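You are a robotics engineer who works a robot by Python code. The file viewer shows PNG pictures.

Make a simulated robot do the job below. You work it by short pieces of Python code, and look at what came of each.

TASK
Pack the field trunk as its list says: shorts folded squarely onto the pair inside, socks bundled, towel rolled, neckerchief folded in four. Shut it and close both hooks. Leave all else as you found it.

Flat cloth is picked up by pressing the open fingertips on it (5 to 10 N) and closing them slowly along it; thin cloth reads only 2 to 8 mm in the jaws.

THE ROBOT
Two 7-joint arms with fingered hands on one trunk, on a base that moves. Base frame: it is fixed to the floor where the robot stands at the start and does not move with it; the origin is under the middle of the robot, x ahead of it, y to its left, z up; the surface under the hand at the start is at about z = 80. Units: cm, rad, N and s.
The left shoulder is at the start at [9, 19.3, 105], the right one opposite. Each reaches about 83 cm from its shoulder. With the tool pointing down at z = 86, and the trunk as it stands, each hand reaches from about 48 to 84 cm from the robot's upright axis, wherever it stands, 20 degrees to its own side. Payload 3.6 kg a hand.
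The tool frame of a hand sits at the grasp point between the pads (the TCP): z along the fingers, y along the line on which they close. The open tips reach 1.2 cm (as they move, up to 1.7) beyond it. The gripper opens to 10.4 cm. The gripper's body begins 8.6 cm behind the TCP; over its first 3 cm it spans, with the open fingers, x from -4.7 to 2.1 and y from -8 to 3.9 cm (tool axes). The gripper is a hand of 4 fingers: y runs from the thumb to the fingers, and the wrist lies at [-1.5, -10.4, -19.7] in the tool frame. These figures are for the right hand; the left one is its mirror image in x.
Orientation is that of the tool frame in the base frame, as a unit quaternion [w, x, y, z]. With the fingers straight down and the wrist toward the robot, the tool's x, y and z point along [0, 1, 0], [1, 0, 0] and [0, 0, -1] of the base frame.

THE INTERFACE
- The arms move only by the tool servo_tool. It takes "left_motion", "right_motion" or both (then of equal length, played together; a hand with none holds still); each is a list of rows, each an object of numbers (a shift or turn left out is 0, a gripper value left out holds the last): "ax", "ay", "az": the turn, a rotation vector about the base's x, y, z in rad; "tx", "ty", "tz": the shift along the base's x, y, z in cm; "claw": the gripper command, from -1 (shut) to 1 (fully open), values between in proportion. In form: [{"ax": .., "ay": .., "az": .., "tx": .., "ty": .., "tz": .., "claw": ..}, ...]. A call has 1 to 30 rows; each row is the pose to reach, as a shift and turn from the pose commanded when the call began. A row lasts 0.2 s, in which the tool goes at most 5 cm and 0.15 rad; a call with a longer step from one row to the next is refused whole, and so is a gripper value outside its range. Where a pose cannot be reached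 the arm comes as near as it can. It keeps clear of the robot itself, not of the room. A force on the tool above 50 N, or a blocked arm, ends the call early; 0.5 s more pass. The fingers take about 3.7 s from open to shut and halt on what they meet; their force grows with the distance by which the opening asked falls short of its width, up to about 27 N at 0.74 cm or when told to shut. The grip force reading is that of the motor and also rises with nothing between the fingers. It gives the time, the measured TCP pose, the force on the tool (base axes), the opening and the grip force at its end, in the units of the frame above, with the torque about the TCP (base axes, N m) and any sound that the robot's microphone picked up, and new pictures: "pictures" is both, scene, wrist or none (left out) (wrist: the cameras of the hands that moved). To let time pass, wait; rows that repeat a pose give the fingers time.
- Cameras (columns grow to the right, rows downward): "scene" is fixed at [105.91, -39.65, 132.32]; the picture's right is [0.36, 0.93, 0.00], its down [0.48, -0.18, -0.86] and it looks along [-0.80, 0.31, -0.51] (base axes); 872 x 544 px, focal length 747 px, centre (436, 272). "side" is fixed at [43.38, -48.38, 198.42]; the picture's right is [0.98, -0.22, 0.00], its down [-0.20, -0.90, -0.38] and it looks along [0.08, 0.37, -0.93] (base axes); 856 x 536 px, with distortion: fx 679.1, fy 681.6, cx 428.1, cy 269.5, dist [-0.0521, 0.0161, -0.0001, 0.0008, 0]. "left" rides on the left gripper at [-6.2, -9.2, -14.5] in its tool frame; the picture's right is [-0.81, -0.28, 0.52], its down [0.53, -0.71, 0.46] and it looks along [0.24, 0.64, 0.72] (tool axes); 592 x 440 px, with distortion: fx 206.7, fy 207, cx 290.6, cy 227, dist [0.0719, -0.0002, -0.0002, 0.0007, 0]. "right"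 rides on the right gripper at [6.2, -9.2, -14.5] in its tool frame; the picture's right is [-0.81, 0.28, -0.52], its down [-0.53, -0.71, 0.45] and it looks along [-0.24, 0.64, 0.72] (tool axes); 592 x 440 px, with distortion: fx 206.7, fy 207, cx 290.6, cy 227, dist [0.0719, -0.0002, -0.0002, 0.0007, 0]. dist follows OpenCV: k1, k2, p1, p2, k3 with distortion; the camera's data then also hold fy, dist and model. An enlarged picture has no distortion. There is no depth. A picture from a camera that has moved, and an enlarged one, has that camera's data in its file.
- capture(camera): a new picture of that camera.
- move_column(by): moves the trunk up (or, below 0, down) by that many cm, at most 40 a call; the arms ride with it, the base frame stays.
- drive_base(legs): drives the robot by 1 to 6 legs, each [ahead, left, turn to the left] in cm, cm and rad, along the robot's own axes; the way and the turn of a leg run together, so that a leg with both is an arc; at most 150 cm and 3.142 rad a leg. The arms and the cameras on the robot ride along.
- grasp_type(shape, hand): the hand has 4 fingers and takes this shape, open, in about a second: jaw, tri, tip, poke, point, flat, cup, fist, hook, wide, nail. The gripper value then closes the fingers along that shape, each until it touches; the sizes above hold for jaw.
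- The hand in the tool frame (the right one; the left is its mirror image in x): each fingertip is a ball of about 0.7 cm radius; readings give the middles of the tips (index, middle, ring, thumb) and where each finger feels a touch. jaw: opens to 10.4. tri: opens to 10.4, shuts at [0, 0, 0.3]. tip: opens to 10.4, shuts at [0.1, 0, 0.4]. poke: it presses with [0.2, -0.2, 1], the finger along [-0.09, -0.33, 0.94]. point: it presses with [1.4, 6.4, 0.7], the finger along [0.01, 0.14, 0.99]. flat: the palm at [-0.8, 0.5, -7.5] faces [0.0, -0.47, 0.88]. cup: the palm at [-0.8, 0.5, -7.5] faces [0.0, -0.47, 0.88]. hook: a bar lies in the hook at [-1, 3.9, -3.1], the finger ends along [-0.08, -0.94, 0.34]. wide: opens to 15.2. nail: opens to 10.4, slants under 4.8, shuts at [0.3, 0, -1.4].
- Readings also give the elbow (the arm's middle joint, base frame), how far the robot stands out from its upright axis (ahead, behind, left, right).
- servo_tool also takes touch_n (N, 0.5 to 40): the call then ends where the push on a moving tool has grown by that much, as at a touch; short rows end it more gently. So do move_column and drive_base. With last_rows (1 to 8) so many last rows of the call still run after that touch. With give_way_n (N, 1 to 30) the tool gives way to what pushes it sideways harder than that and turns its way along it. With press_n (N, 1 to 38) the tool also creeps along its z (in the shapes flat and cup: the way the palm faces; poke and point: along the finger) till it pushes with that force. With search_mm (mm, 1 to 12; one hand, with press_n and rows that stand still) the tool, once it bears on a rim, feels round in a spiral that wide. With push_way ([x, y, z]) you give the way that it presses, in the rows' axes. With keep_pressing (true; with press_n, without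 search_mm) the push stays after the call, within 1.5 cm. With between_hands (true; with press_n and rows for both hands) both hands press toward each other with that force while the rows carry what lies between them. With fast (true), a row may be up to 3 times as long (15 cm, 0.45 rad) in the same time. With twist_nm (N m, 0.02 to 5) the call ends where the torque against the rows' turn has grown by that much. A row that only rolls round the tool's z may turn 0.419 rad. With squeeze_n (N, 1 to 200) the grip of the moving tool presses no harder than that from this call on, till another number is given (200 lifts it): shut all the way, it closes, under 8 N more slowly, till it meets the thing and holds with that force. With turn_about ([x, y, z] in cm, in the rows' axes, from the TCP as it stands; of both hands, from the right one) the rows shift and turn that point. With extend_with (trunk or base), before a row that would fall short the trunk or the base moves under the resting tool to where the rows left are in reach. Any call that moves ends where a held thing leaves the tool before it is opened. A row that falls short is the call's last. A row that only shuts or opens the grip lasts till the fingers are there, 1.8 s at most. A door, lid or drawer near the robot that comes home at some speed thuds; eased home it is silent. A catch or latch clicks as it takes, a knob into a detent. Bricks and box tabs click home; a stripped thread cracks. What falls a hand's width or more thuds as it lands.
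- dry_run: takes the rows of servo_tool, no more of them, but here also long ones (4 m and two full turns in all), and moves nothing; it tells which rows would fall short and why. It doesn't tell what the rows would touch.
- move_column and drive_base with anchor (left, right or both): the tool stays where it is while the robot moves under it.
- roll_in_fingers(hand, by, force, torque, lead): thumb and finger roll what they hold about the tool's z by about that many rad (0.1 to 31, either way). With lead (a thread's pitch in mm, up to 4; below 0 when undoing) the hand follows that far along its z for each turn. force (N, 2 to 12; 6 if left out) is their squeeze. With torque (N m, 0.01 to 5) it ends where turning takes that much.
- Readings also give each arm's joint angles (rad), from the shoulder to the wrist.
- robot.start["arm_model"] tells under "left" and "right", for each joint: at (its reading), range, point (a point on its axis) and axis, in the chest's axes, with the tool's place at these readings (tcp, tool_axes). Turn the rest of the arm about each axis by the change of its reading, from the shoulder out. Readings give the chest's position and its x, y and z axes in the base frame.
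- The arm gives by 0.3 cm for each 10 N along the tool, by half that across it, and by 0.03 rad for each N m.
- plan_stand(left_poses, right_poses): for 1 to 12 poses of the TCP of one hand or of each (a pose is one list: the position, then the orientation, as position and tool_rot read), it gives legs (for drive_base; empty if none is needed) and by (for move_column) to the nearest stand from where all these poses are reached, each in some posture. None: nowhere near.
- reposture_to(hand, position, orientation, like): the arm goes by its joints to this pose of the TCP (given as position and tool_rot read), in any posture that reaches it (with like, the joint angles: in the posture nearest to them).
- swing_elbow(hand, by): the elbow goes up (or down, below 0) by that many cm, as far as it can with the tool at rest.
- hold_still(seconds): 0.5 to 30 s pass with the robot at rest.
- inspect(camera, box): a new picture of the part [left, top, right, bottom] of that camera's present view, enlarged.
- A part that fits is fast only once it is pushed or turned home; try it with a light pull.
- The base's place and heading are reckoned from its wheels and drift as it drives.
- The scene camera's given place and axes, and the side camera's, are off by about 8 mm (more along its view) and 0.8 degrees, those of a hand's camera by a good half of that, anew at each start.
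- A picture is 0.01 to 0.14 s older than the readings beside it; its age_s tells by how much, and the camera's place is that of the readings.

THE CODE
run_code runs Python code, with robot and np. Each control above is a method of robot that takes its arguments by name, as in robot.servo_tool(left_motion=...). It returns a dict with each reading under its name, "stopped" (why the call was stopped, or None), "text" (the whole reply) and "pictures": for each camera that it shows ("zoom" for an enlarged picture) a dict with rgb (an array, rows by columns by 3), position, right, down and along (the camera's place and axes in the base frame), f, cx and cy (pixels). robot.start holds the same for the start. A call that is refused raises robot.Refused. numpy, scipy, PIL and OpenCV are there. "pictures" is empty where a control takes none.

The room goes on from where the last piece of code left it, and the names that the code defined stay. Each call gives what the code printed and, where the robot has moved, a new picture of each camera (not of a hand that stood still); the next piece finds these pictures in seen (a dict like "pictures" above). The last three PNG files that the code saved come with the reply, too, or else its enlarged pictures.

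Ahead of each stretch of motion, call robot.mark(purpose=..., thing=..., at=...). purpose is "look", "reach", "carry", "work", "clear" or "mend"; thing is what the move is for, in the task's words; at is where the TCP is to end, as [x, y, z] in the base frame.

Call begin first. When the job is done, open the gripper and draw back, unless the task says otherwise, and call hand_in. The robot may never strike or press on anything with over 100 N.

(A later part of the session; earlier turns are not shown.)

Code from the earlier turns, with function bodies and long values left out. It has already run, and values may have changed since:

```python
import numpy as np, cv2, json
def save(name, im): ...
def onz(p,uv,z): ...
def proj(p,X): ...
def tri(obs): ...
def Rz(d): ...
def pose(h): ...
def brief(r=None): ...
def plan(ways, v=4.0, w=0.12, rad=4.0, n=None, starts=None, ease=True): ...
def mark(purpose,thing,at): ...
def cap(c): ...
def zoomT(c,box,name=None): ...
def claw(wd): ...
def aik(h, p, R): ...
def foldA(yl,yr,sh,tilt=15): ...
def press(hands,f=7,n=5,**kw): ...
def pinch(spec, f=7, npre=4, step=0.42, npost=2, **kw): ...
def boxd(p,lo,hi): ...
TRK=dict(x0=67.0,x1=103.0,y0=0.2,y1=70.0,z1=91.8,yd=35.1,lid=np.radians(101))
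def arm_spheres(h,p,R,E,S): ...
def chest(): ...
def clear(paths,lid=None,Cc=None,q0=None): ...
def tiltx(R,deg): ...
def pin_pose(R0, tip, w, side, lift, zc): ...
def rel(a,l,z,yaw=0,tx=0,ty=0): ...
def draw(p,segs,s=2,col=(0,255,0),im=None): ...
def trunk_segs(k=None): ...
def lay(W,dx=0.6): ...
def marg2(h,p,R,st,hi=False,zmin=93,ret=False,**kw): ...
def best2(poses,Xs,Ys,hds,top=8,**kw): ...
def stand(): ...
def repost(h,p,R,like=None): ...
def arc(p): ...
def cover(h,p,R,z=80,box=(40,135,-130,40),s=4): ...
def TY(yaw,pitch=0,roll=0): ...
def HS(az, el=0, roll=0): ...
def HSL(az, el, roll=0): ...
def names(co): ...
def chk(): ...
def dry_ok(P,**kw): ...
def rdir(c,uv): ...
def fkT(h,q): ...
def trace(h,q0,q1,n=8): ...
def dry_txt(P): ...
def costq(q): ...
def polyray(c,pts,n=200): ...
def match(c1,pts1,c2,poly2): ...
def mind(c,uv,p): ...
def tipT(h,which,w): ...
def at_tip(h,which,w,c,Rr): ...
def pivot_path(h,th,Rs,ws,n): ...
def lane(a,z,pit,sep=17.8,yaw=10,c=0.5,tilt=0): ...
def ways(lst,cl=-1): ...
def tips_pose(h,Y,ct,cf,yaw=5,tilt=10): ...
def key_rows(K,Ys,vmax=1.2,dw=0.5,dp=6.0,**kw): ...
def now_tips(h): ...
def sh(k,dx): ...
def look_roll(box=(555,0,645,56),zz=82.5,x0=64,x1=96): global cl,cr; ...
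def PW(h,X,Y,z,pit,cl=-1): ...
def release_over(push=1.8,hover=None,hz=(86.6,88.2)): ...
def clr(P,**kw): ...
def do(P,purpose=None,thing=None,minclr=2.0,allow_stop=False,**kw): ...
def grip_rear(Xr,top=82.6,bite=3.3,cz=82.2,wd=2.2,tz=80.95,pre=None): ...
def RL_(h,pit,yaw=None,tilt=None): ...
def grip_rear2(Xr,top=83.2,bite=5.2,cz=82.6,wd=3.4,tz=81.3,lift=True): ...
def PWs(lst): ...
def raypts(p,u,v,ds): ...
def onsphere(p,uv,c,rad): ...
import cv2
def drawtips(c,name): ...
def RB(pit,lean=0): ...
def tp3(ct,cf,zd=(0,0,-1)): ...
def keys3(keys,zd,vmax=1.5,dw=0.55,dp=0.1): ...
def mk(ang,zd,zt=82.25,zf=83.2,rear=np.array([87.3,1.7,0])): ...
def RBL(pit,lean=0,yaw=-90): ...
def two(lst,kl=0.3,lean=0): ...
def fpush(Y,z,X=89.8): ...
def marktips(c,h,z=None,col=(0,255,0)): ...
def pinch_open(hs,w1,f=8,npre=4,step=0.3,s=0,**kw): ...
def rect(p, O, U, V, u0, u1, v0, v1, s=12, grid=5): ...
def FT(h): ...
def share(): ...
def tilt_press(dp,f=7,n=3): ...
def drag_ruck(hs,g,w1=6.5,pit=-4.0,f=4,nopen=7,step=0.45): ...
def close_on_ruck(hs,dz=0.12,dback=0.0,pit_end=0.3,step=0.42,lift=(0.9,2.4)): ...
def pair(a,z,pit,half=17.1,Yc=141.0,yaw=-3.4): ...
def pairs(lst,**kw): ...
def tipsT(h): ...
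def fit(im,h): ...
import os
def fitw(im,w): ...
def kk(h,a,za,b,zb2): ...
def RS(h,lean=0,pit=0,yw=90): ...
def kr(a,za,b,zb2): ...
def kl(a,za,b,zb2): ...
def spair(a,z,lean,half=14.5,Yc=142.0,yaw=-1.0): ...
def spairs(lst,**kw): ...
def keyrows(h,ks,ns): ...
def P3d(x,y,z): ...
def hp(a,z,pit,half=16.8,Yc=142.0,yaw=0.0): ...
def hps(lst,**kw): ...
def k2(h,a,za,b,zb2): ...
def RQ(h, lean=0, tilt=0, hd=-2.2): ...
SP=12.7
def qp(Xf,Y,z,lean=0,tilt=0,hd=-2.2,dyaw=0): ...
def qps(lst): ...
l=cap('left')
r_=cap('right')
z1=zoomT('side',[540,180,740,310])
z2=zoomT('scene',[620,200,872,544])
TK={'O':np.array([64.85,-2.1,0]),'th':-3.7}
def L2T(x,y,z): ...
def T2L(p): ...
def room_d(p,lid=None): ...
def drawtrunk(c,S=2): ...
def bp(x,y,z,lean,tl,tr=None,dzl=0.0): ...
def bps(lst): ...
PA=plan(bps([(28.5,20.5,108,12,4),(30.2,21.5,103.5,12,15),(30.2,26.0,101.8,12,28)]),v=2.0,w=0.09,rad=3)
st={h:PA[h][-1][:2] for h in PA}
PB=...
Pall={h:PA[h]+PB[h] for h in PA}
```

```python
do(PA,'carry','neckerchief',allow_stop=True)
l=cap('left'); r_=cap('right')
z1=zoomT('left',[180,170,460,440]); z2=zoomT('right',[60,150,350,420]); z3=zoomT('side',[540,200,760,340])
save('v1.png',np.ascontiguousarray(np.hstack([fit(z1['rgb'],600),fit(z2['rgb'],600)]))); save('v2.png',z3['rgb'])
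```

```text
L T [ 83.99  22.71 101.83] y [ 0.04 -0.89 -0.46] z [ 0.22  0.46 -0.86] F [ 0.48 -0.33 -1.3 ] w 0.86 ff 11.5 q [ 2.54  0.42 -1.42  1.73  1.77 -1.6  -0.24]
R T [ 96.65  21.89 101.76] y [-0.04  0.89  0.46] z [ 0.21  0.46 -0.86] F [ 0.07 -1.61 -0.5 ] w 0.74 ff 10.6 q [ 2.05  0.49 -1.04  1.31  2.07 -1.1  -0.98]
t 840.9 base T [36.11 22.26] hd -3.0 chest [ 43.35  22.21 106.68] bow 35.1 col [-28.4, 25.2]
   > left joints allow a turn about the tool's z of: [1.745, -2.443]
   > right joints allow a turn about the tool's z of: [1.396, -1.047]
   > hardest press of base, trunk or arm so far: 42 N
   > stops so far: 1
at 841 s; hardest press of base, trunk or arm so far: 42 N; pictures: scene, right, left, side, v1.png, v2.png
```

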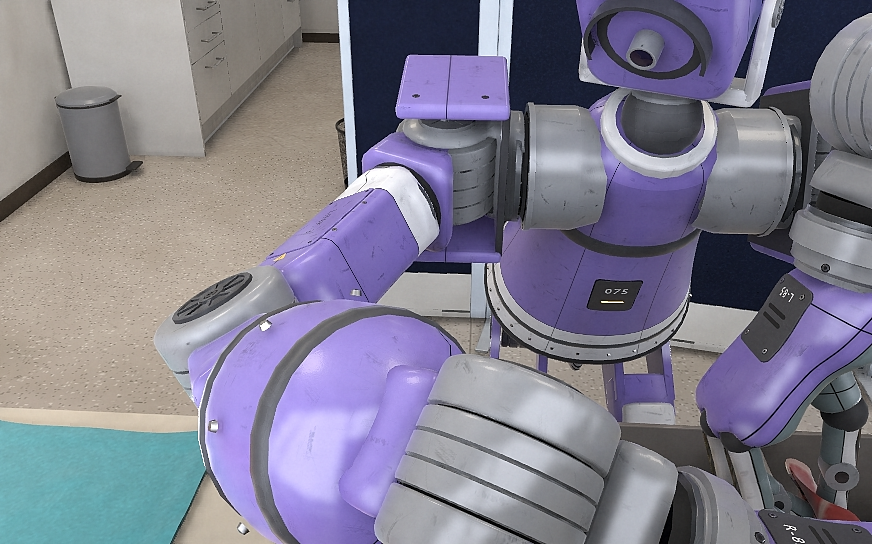

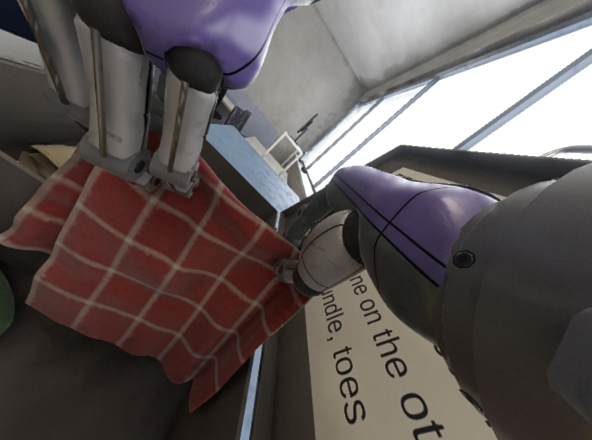

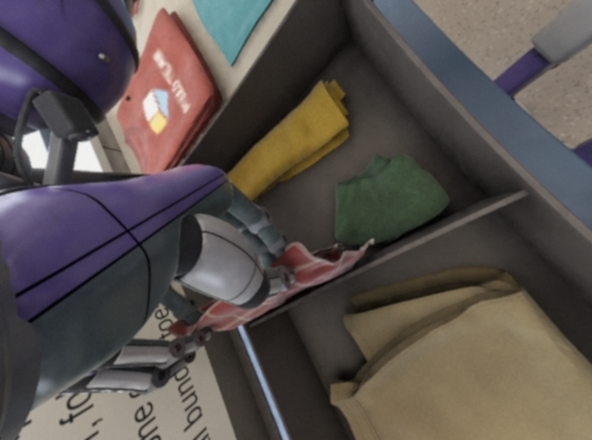

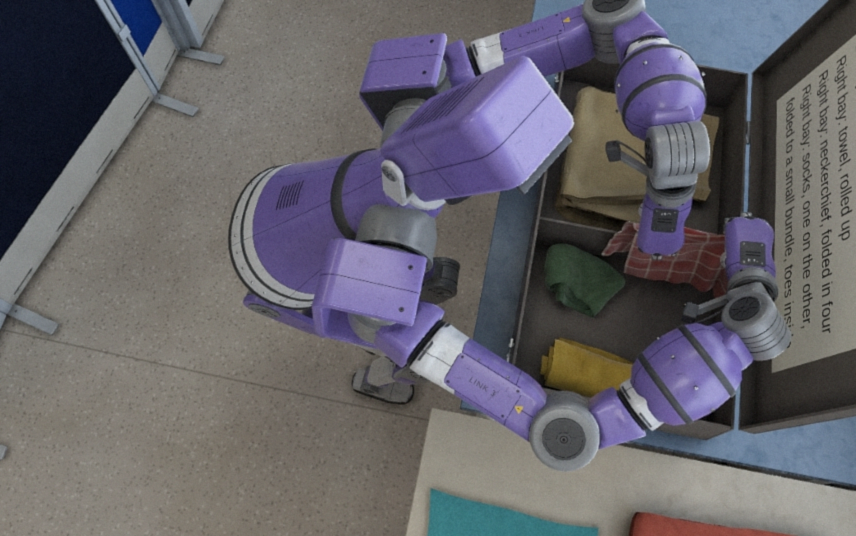

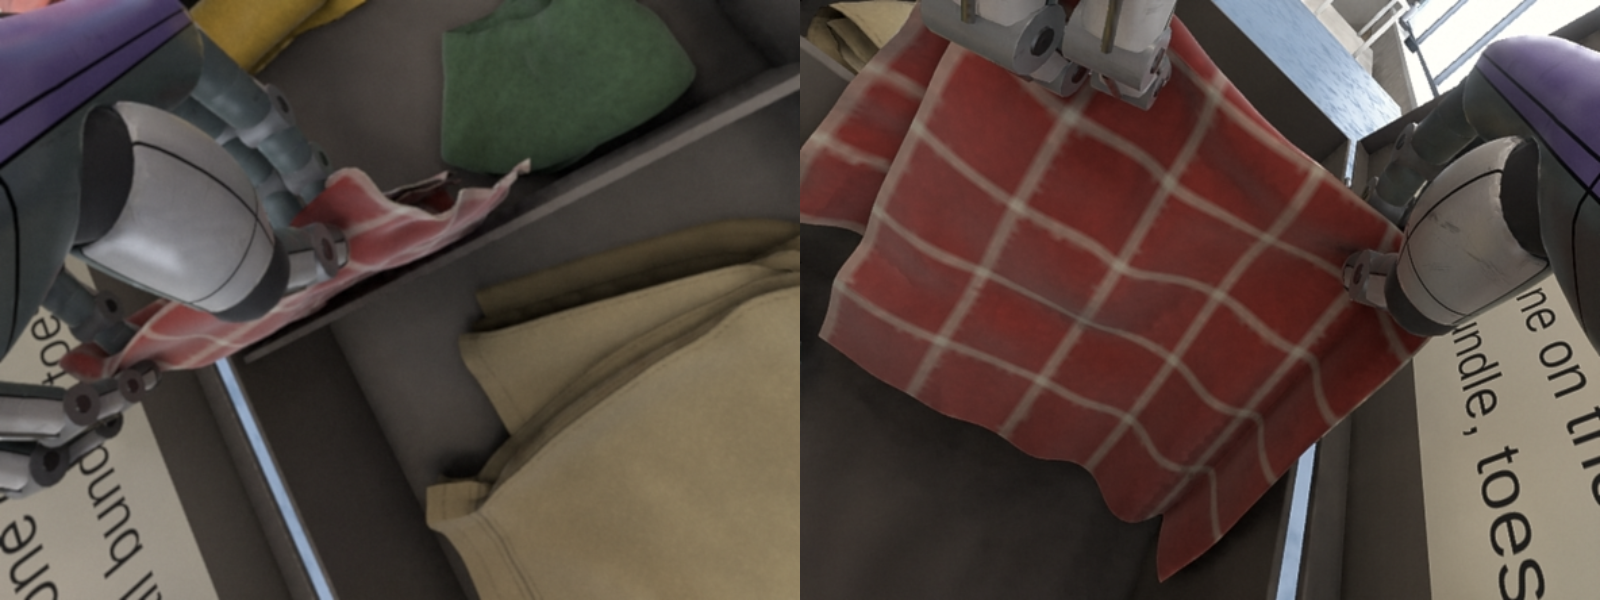

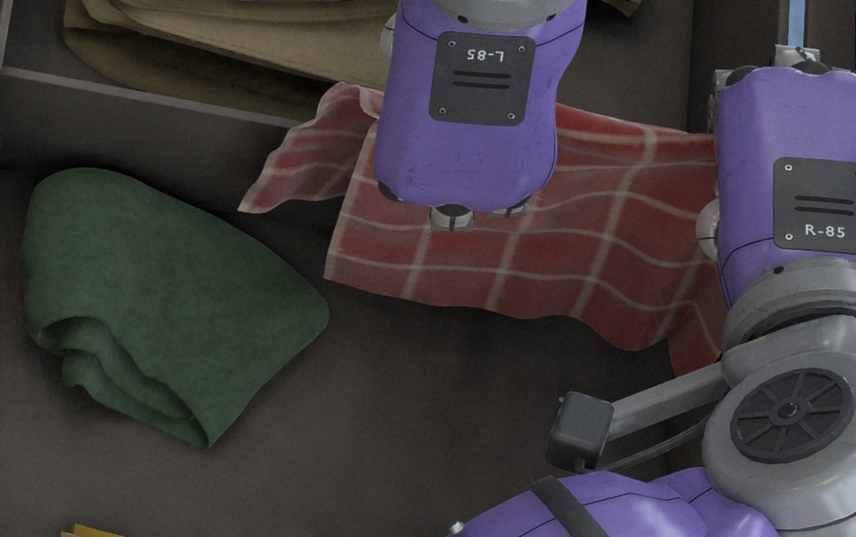

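```python
print(chk())
brief()
import inspect as _ins
c=cap('side'); s=cap('scene')
save('v1.png',c['rgb']); save('v2.png',s['rgb'])
```

```text
None
L T [ 83.99  22.71 101.83] y [ 0.04 -0.89 -0.46] z [ 0.22  0.46 -0.86] F [ 0.48 -0.33 -1.3 ] w 0.86 ff 11.5 q [ 2.54  0.42 -1.42  1.73  1.77 -1.6  -0.24]
R T [ 96.65  21.89 101.76] y [-0.04  0.89  0.46] z [ 0.21  0.46 -0.86] F [ 0.07 -1.61 -0.5 ] w 0.74 ff 10.6 q [ 2.05  0.49 -1.04  1.31  2.07 -1.1  -0.98]
t 840.9 base T [36.11 22.26] hd -3.0 chest [ 43.35  22.21 106.68] bow 35.1 col [-28.4, 25.2]
   > left joints allow a turn about the tool's z of: [1.745, -2.443]
   > right joints allow a turn about the tool's z of: [1.396, -1.047]
   > hardest press of base, trunk or arm so far: 42 N
   > stops so far: 1
at 841 s; hardest press of base, trunk or arm so far: 42 N; pictures: v1.png, v2.png
```

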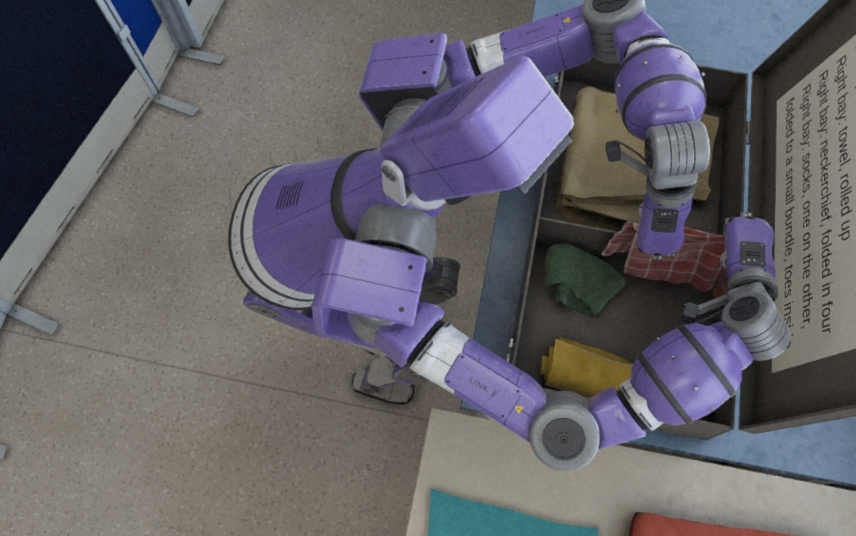

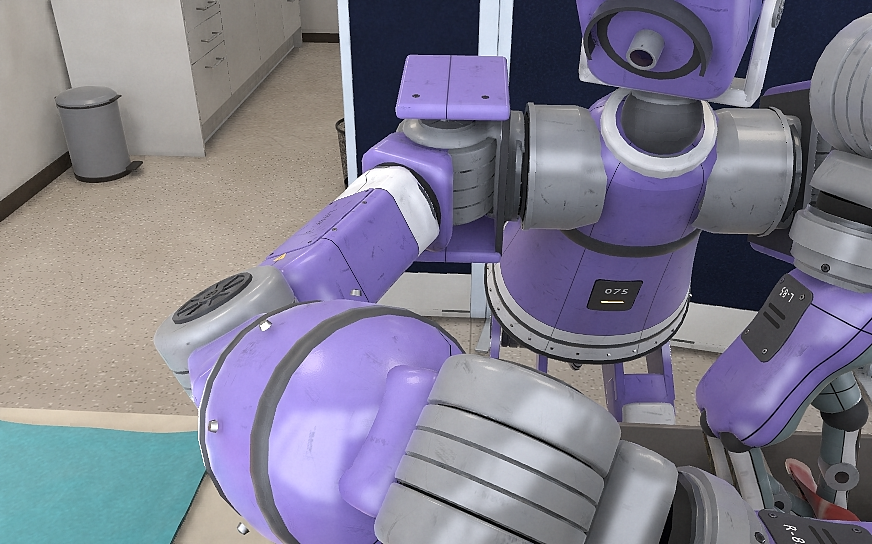

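```python
z=zoomT('side',[560,180,780,340]); save('v1.png',z['rgb'])
l=cap('left'); r=cap('right')
save('v2.png',fit(l['rgb'],660)); save('v3.png',fit(r['rgb'],660))
print(dry_txt(PB) if 'PB' in globals() else None); print(clr(PB))
for i in range(len(PB['left'])): print(i, np.round(T2L(PB['left'][i][0]),1), np.round(T2L(PB['right'][i][0]),1))
```

```text
dry: every row is in reach
(2.0, "left least clearance (np.float64(5.5), 'knuck', 'rwall', 18) joint margin 0.41 end q [ 2.2   0.19 -1.6   1.7   1.4  -1.19 -0.06]\nright least clearance (np.float64(2.0), 'knuck', 'back', 16) joint margin 0.8 end q [ 1.89  0.72 -1.22  1.43  1.83 -1.11 -1.08]\n")
0 [ 17.5  25.9 101.3] [ 30.2  25.9 101.3]
1 [ 17.5  25.8 100.2] [ 30.2  25.8 100.2]
2 [17.5 25.7 98.8] [30.2 25.7 98.8]
3 [17.5 25.4 97.5] [30.2 25.4 97.5]
4 [17.5 24.8 96.3] [30.2 24.8 96.3]
5 [17.5 24.1 95.2] [30.2 24.1 95.2]
6 [17.5 23.2 94.1] [30.2 23.2 94.1]
7 [17.5 22.4 93. ] [30.2 22.4 93. ]
8 [17.5 21.5 92. ] [30.2 21.5 92. ]
9 [17.5 20.6 91. ] [30.2 20.6 91. ]
10 [17.5 19.7 90. ] [30.2 19.7 90. ]
11 [17.5 18.8 89. ] [30.2 18.8 89. ]
12 [17.5 17.9 88. ] [30.2 17.9 88. ]
13 [17.5 16.9 87. ] [30.2 16.9 87. ]
14 [17.5 16.  86.1] [30.2 16.  86.1]
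15 [17.5 15.  85.1] [30.2 15.  85.1]
16 [17.5 14.  84.2] [30.2 14.  84.2]
17 [17.5 13.3 83.6] [30.2 13.3 83.6]
18 [17.5 13.  83.3] [30.2 13.  83.3]
at 841 s; hardest press of base, trunk or arm so far: 42 N; pictures: scene, side, v1.png, v2.png, v3.png
```

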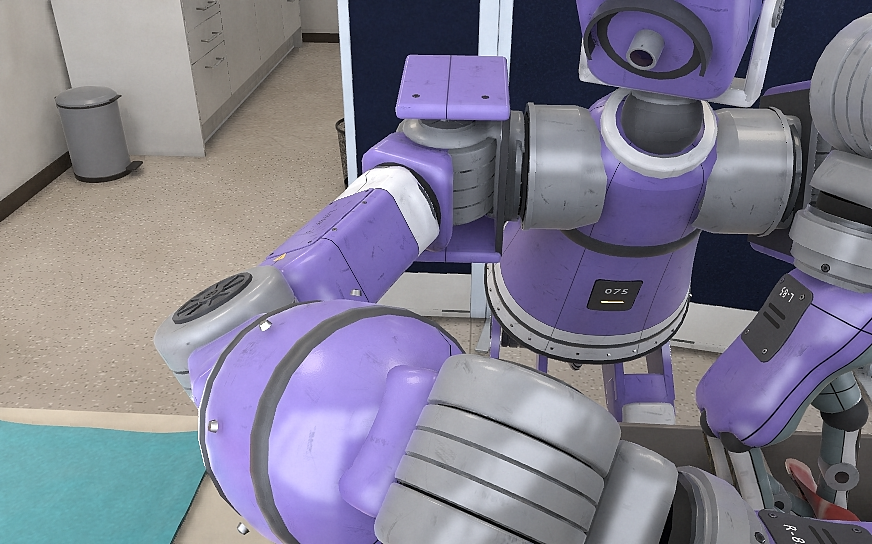

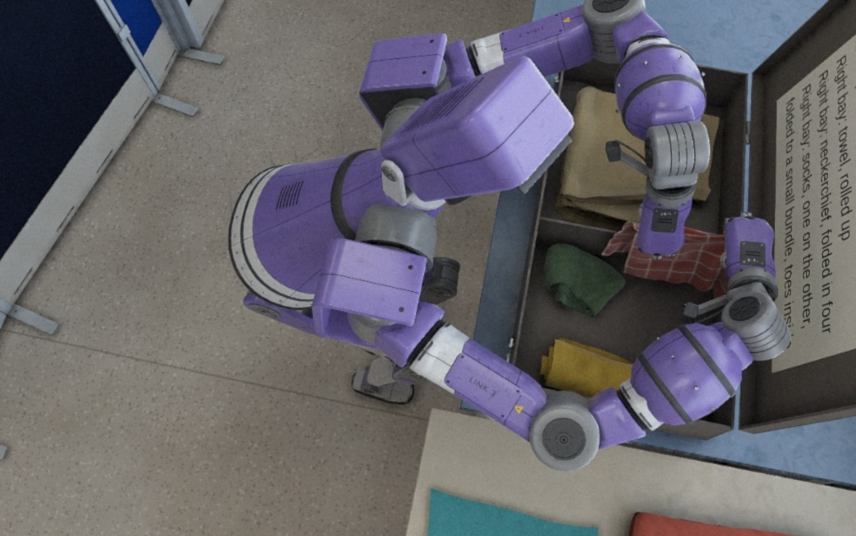

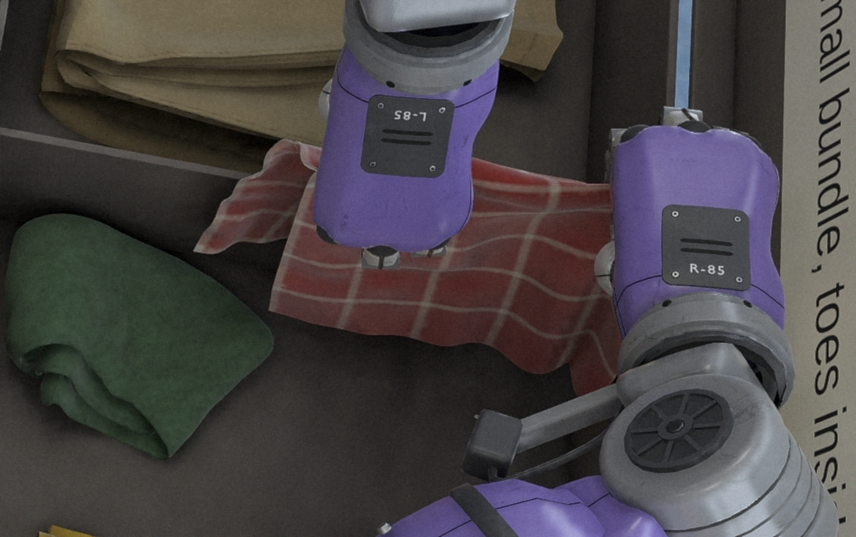

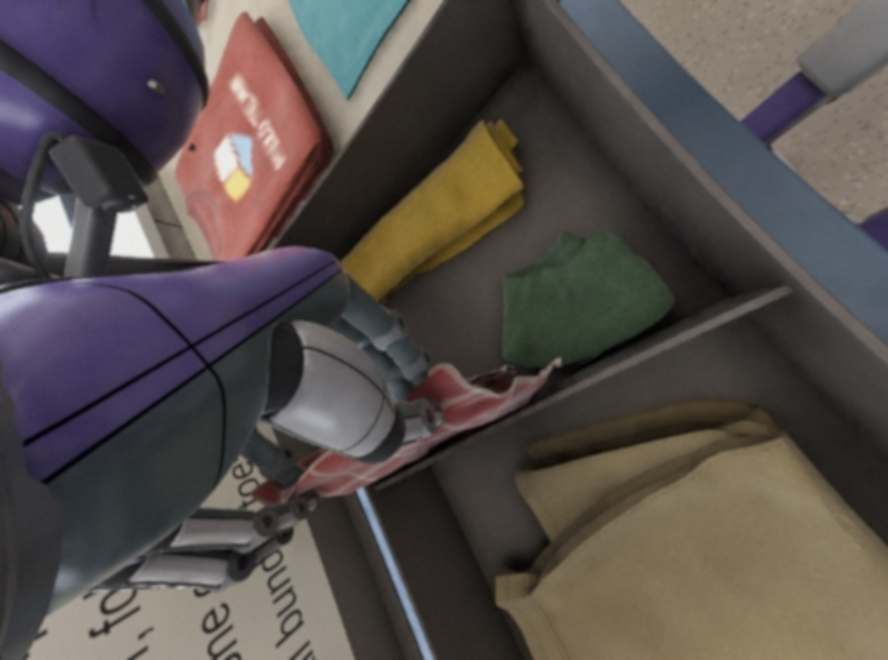

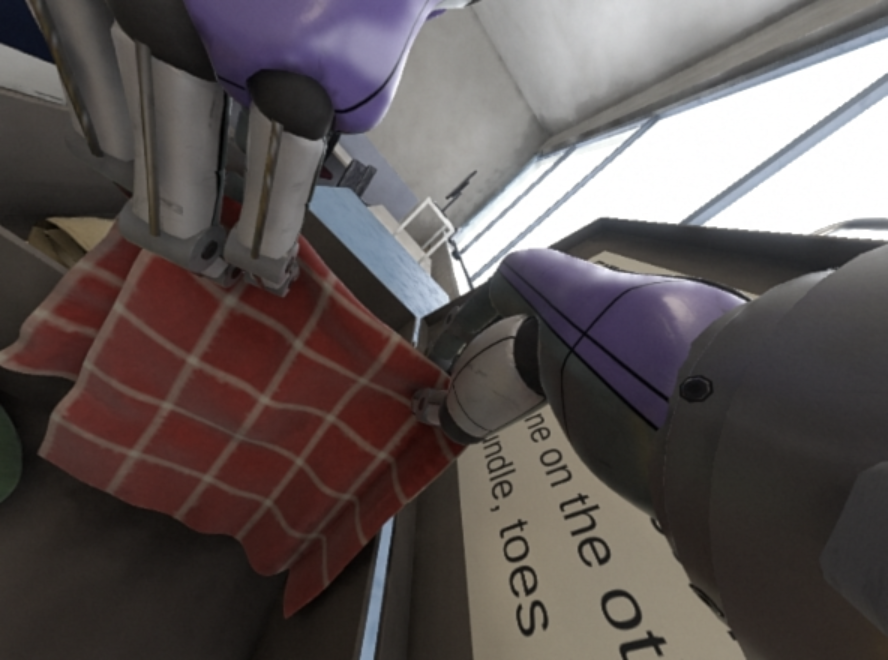

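```python
z=zoomT('side',[680,250,740,310]); save('v1.png',z['rgb'])
zr=zoomT('right',[120,290,320,440]); save('v2.png',zr['rgb'])
print(z['rgb'].shape, zr['rgb'].shape)
z0=zoomT('side',[560,180,780,340])
for nm,a,b in [('near -Y corner',(271,311),(40/1.5,452/1.5)),('near +Y corner',(195,250),(0.5,368/1.5)),('stripe1 bottom',(340,330),(105/1.5,490/1.5)),('stripe2',(412,340),(178/1.5,520/1.5)),('bulge',(530,373),(262/1.5,574/1.5))]:
    try:
        q=tri(z0,a,r,b); print(nm,q)
    except Exception as e: print(e)
```

```text
(537, 856, 3) (444, 592, 3)
tri() takes 1 positional argument but 4 were given
tri() takes 1 positional argument but 4 were given
tri() takes 1 positional argument but 4 were given
tri() takes 1 positional argument but 4 were given
tri() takes 1 positional argument but 4 were given
at 841 s; hardest press of base, trunk or arm so far: 42 N; pictures: v1.png, v2.png
```

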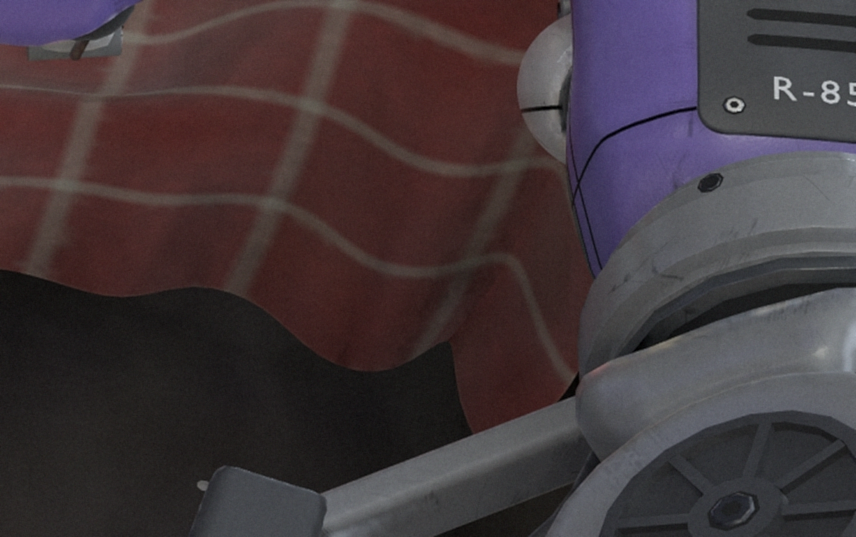

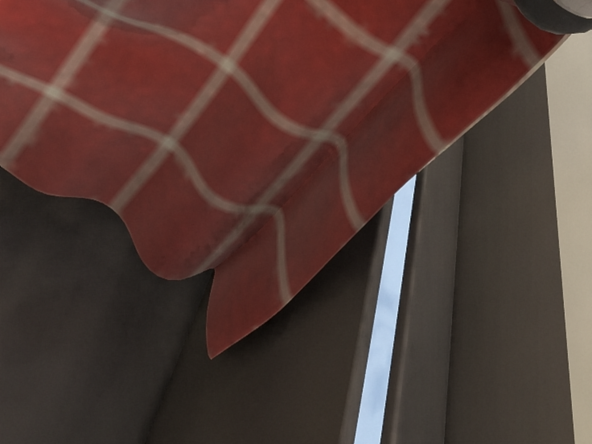

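```python
for nm,obs in [('near -Y corner',[(z0,(271,311)),(r,(40/1.5,452/1.5))]),('near +Y corner',[(z0,(195,250)),(r,(0.5,368/1.5))]),
  ('stripe2 bottom',[(z,(35,273)),(zr,(3,168))]),('stripe3 bottom',[(z,(235,292)),(zr,(115,210))]),('stripe4 bottom',[(z,(420,355)),(zr,(195,275))]),('kink',[(z,(450,342)),(zr,(213,269))]),
  ('row1 x s4',[(z,(478,262)),(zr,(250,212))]),('row1 far',[(z,(578,378)),(zr,(288,303))]),('corner',[(z,(490,470)),(zr,(211,358))])]:
    X,e=tri(obs); print(nm,np.round(T2L(X),1),e)
for zz in (84,85,86,87): print(zz,np.round(T2L(onz(zr,(211,358),zz)),1))
```

```text
near -Y corner [17.9 27.9 83.4] [1.95, 1.95]
near +Y corner [13.1 30.3 84. ] [1.81, 1.81]
stripe2 bottom [28.  34.1 72. ] [2.0, 2.0]
stripe3 bottom [42.6 52.3 39.5] [0.65, 0.65]
stripe4 bottom [43.8 42.1 57. ] [1.76, 1.76]
kink [43.  40.6 61.2] [1.77, 1.77]
row1 x s4 [41.5 40.7 67. ] [1.25, 1.25]
row1 far [39.2 30.9 79.6] [2.19, 2.19]
corner [37.1 28.1 79.5] [2.31, 2.31]
84 [34.8 23.3 84. ]
85 [34.3 22.8 85. ]
86 [33.8 22.4 86. ]
87 [33.3 21.9 87. ]
at 841 s; hardest press of base, trunk or arm so far: 42 N; pictures: none, as the robot has not moved
```

```python
P=plan(bps([(30.2,27.8,99.5,12,28),(30.2,27.4,96.5,12,28),(30.2,23,92.8,12,25,22),(30.2,18,88.6,12,22,14)]),v=1.4,rad=2)
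print(clr(P)); print(dry_txt(P))
do(P,'carry','neckerchief',minclr=1.9,allow_stop=True); brief()
z=zoomT('side',[560,180,780,340]); save('v1.png',z['rgb'])
```

```text
(3.6, "left least clearance (np.float64(8.4), 'thumbbase', 'div', 10) joint margin 0.41 end q [ 2.3   0.29 -1.55  1.78  1.51 -1.32 -0.1 ]\nright least clearance (np.float64(3.6), 'knuck', 'back', 14) joint margin 0.8 end q [ 1.92  0.66 -1.15  1.42  1.93 -1.09 -1.06]\n")
dry: every row is in reach
L T [83.52 14.75 88.55] y [ 0.01 -0.93 -0.37] z [ 0.21  0.36 -0.91] F [ 0.57 -0.29 -0.9 ] w 0.67 ff 10.8 q [ 2.31  0.29 -1.56  1.77  1.53 -1.31 -0.11]
R T [96.18 13.84 88.62] y [0.01 0.97 0.24] z [ 0.22  0.23 -0.95] F [ 0.26 -1.53 -0.3 ] w 0.74 ff 11.2 q [ 1.93  0.66 -1.17  1.41  1.94 -1.09 -1.07]
t 844.7 base T [36.11 22.26] hd -3.0 chest [ 43.34  22.22 106.72] bow 35.0 col [-28.4, 25.2]
   > left joints allow a turn about the tool's z of: [1.396, -2.443]
   > right joints allow a turn about the tool's z of: [1.222, -2.094]
   > hardest press of base, trunk or arm so far: 42 N
   > stops so far: 1
L T [83.52 14.75 88.55] y [ 0.01 -0.93 -0.37] z [ 0.21  0.36 -0.91] F [ 0.57 -0.29 -0.9 ] w 0.67 ff 10.8 q [ 2.31  0.29 -1.56  1.77  1.53 -1.31 -0.11]
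R T [96.18 13.84 88.62] y [0.01 0.97 0.24] z [ 0.22  0.23 -0.95] F [ 0.26 -1.53 -0.3 ] w 0.74 ff 11.2 q [ 1.93  0.66 -1.17  1.41  1.94 -1.09 -1.07]
t 844.7 base T [36.11 22.26] hd -3.0 chest [ 43.34  22.22 106.72] bow 35.0 col [-28.4, 25.2]
   > left joints allow a turn about the tool's z of: [1.396, -2.443]
   > right joints allow a turn about the tool's z of: [1.222, -2.094]
   > hardest press of base, trunk or arm so far: 42 N
   > stops so far: 1
at 846 s; hardest press of base, trunk or arm so far: 42 N; pictures: scene, right, left, side, v1.png
```

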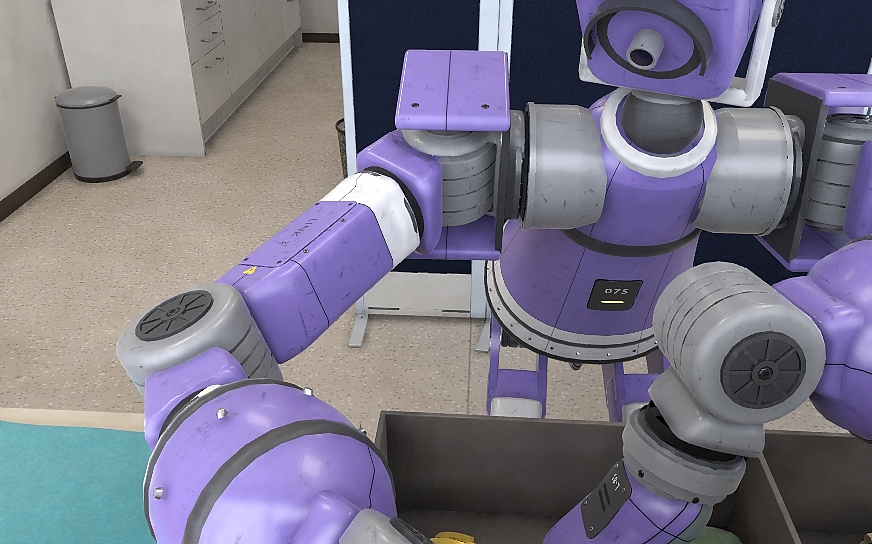

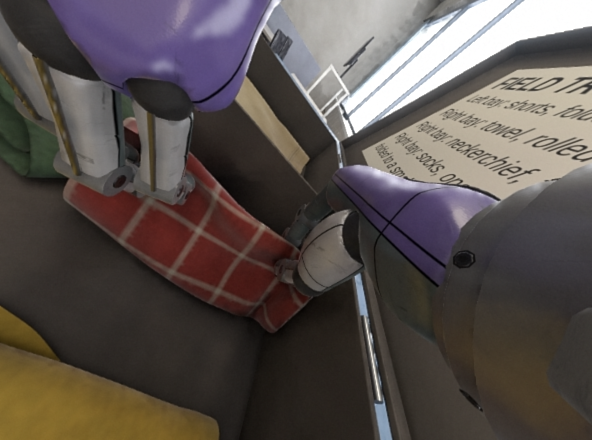

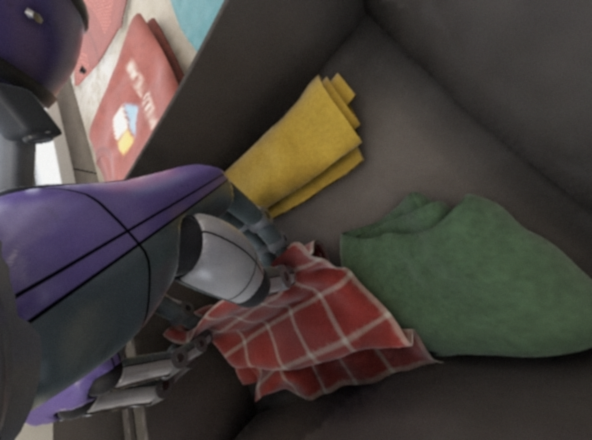

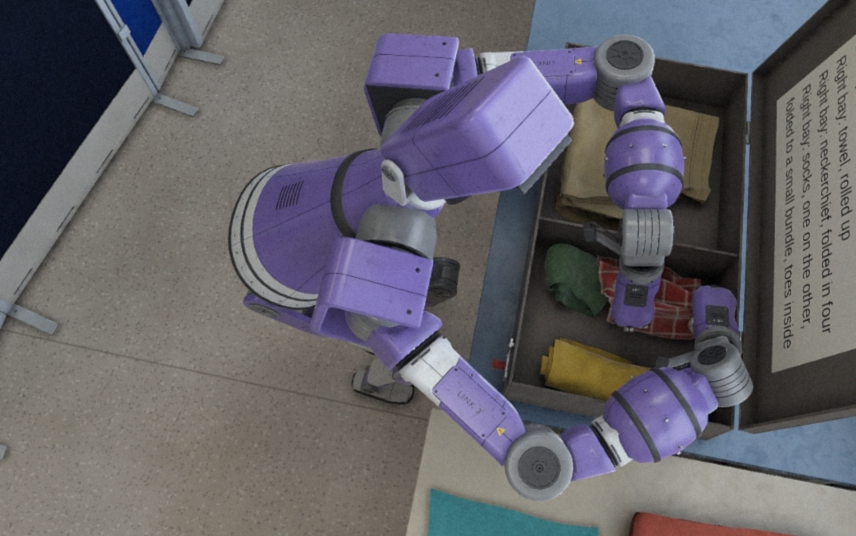

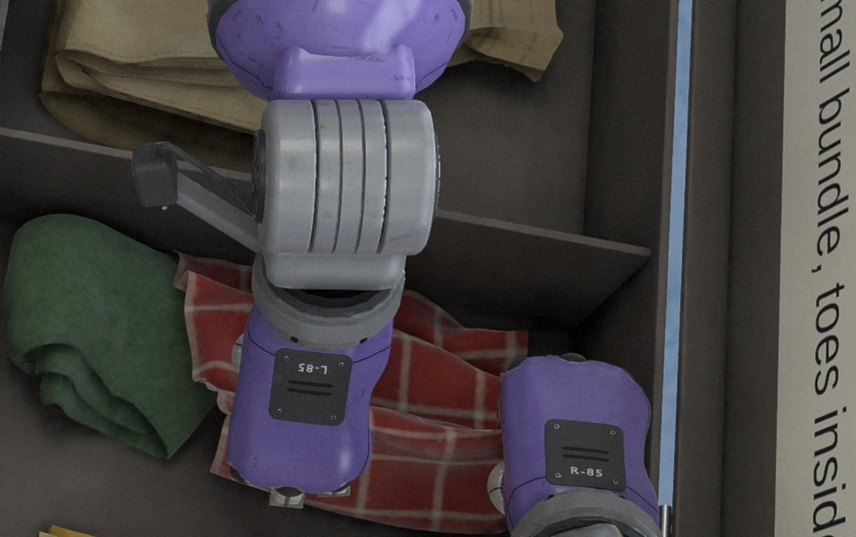

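```python
zr=zoomT('right',[40,130,340,360]); save('v1.png',fit(zr['rgb'],660))
zl=zoomT('left',[150,220,460,420]); save('v2.png',fit(zl['rgb'],660))
r=cap('right')
for uv in [(65,198),(120,242),(170,278),(215,305),(250,315),(272,333)]:
    print(uv,np.round(T2L(onz(r,uv,81.2)),1))
```

```text
(65, 198) [15.3 16.7 81.2]
(120, 242) [19.5 16.1 81.2]
(170, 278) [23.9 15.7 81.2]
(215, 305) [28.4 15.8 81.2]
(250, 315) [32.2 16.9 81.2]
(272, 333) [35.5 16.7 81.2]
at 847 s; hardest press of base, trunk or arm so far: 42 N; pictures: v1.png, v2.png
```

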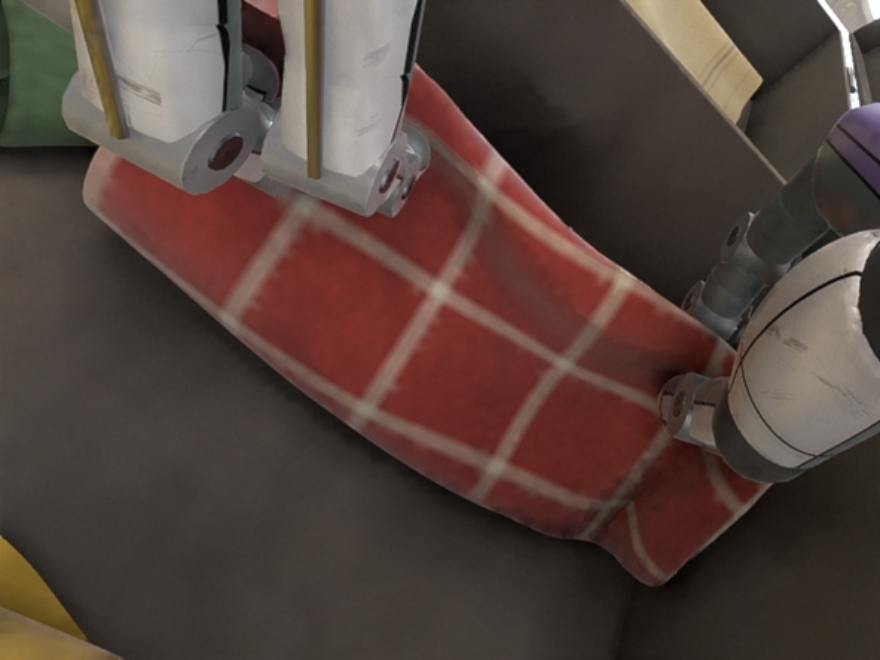

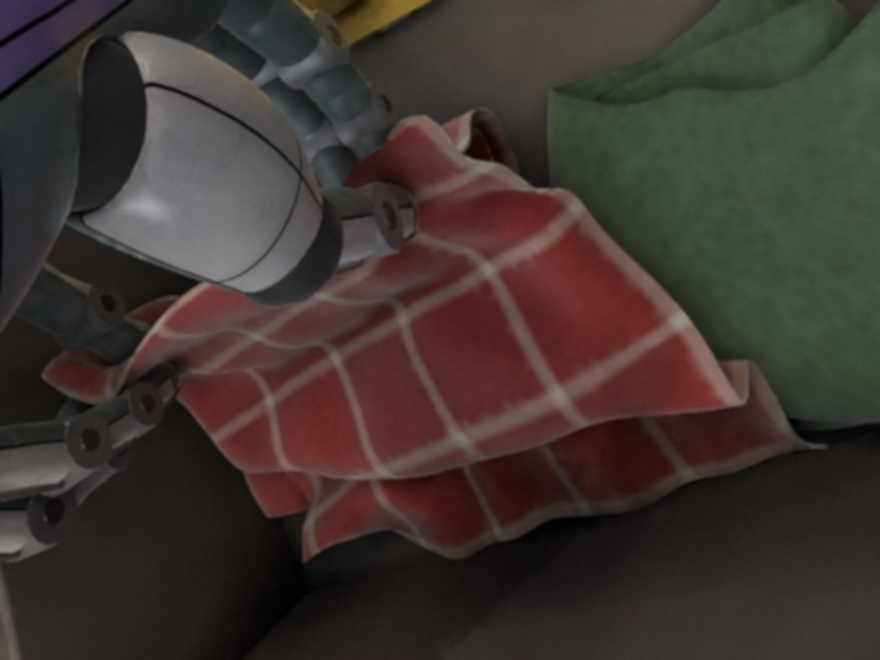

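```python
P=plan(bps([(30.2,14,86.2,12,20,9),(30.0,10.3,86.3,12,16,4)]),v=1.4,rad=2)
print(clr(P)); print(dry_txt(P))
do(P,'carry','neckerchief',minclr=1.9,allow_stop=True)
z=zoomT('side',[560,220,780,380]); save('v1.png',z['rgb'])
zl=zoomT('left',[150,200,460,430]); save('v2.png',fit(zl['rgb'],660))
```

```text
(2.3, "left least clearance (np.float64(3.3), 'knuck', 'rwall', 7) joint margin 0.53 end q [ 2.25  0.12 -1.57  1.65  1.45 -1.2  -0.06]\nright least clearance (np.float64(2.3), 'thumbbase', 'rwall', 7) joint margin 0.83 end q [ 1.95  0.77 -1.22  1.44  1.87 -1.17 -1.08]\n")
dry: every row is in reach
L T [82.78  7.01 86.35] y [-0.   -0.96 -0.27] z [ 0.22  0.26 -0.94] F [ 0.54  0.02 -1.1 ] w 0.67 ff 11.2 q [ 2.25  0.12 -1.57  1.65  1.45 -1.2  -0.06]
R T [95.44  6.26 86.3 ] y [0.05 1.   0.07] z [ 0.21  0.06 -0.98] F [-0.23 -1.42 -0.2 ] w 0.74 ff 11.1 q [ 1.96  0.78 -1.22  1.44  1.88 -1.17 -1.09]
t 848.8 base T [36.11 22.26] hd -3.0 chest [ 43.34  22.22 106.67] bow 35.1 col [-28.4, 25.2]
   > left joints allow a turn about the tool's z of: [1.222, -1.92]
   > right joints allow a turn about the tool's z of: [1.222, -2.094]
   > hardest press of base, trunk or arm so far: 42 N
   > stops so far: 1
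at 850 s; hardest press of base, trunk or arm so far: 42 N; pictures: scene, right, left, side, v1.png, v2.png
```

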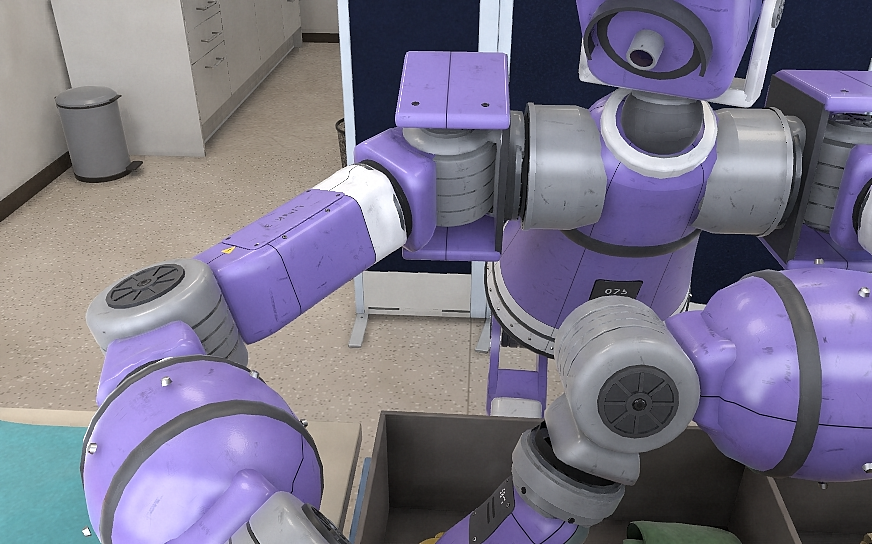

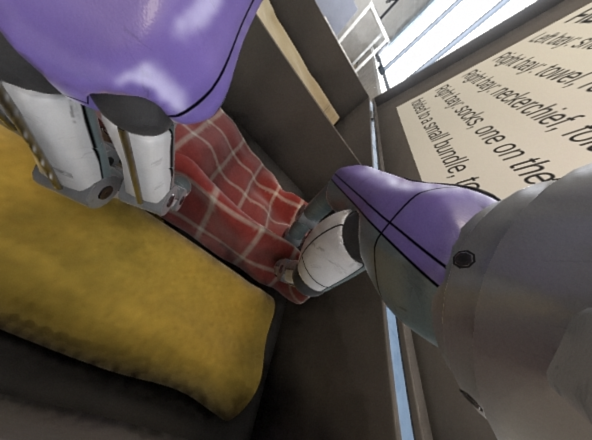

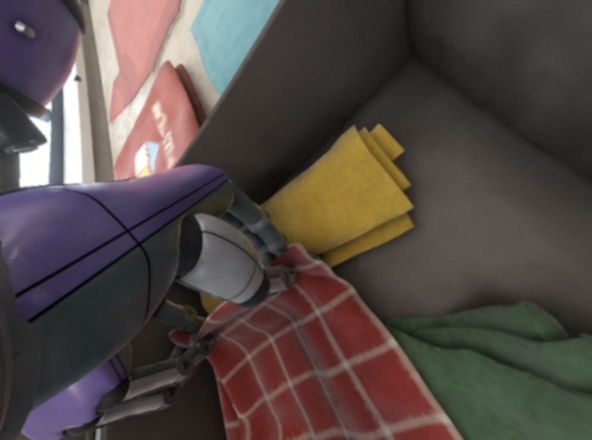

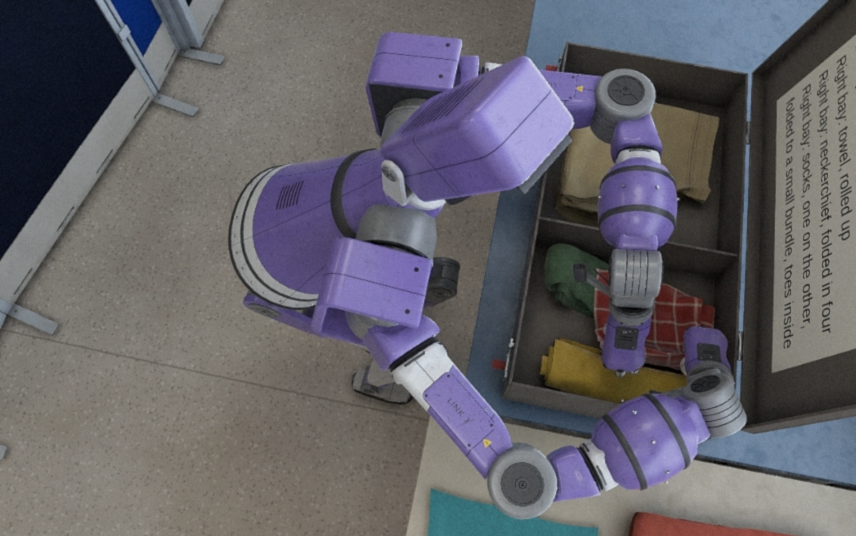

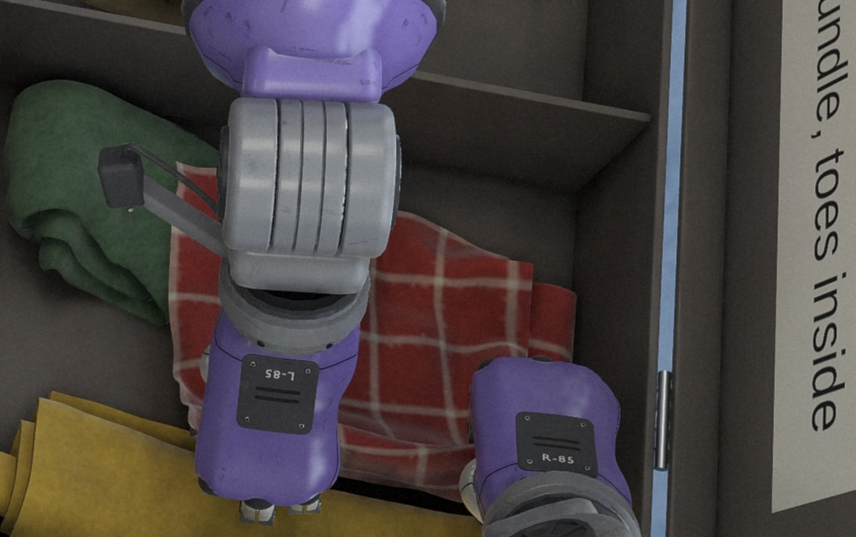

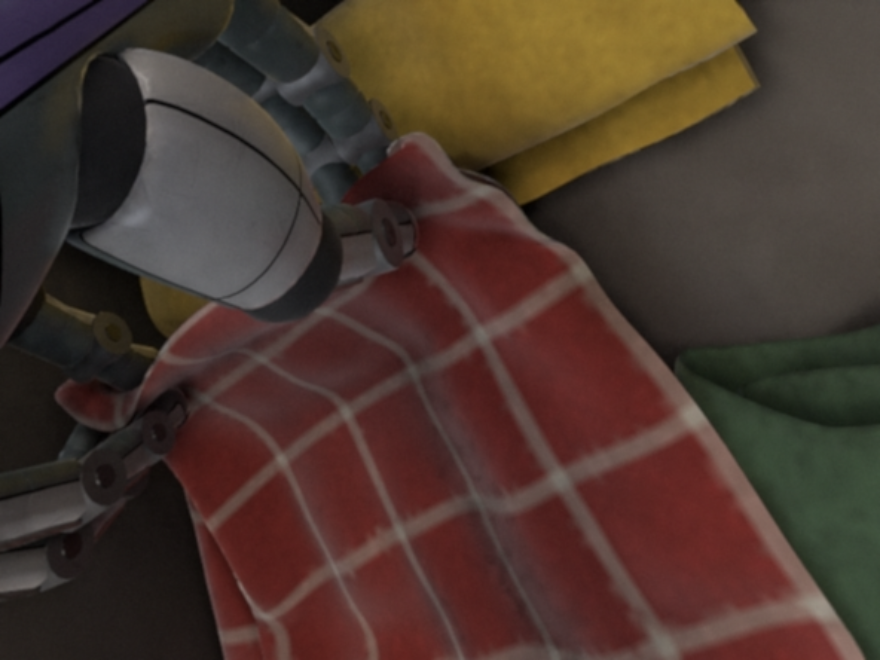

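```python
W={h:[(pose(h)[0]+np.array([0,0,0.0]),pose(h)[1],claw(4.0))] for h in ('left','right')}
mark('clear','neckerchief',L2T(30,12,93))
P={h:W[h]*5 for h in W}
print(clr(P))
do(P,minclr=1.5,allow_stop=True)
zl=zoomT('left',[150,200,460,430]); save('v2.png',fit(zl['rgb'],660))
zr=zoomT('right',[100,100,400,330]); save('v1.png',fit(zr['rgb'],660))
```

```text
(2.3, "left least clearance (np.float64(3.2), 'knuck', 'rwall', 0) joint margin 0.52 end q [ 2.25  0.12 -1.57  1.65  1.45 -1.2  -0.06]\nright least clearance (np.float64(2.3), 'thumbbase', 'rwall', 0) joint margin 0.84 end q [ 1.95  0.78 -1.22  1.44  1.88 -1.17 -1.09]\n")
L T [82.76  7.03 86.35] y [-0.   -0.96 -0.27] z [ 0.22  0.26 -0.94] F [-0.41 -0.07 -0.6 ] w 3.89 ff 0.0 q [ 2.25  0.13 -1.57  1.65  1.45 -1.2  -0.06]
R T [95.46  6.29 86.29] y [0.05 1.   0.07] z [ 0.22  0.06 -0.97] F [ 0.57 -1.5  -0.6 ] w 3.86 ff 0.1 q [ 1.96  0.78 -1.22  1.44  1.88 -1.17 -1.09]
t 852.4 base T [36.11 22.26] hd -3.0 chest [ 43.34  22.22 106.67] bow 35.1 col [-28.4, 25.2]
   > left joints allow a turn about the tool's z of: [1.222, -1.92]
   > right joints allow a turn about the tool's z of: [1.222, -2.094]
   > hardest press of base, trunk or arm so far: 42 N
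   > stops so far: 1
at 852 s; hardest press of base, trunk or arm so far: 42 N; pictures: scene, right, left, side, v2.png, v1.png
```

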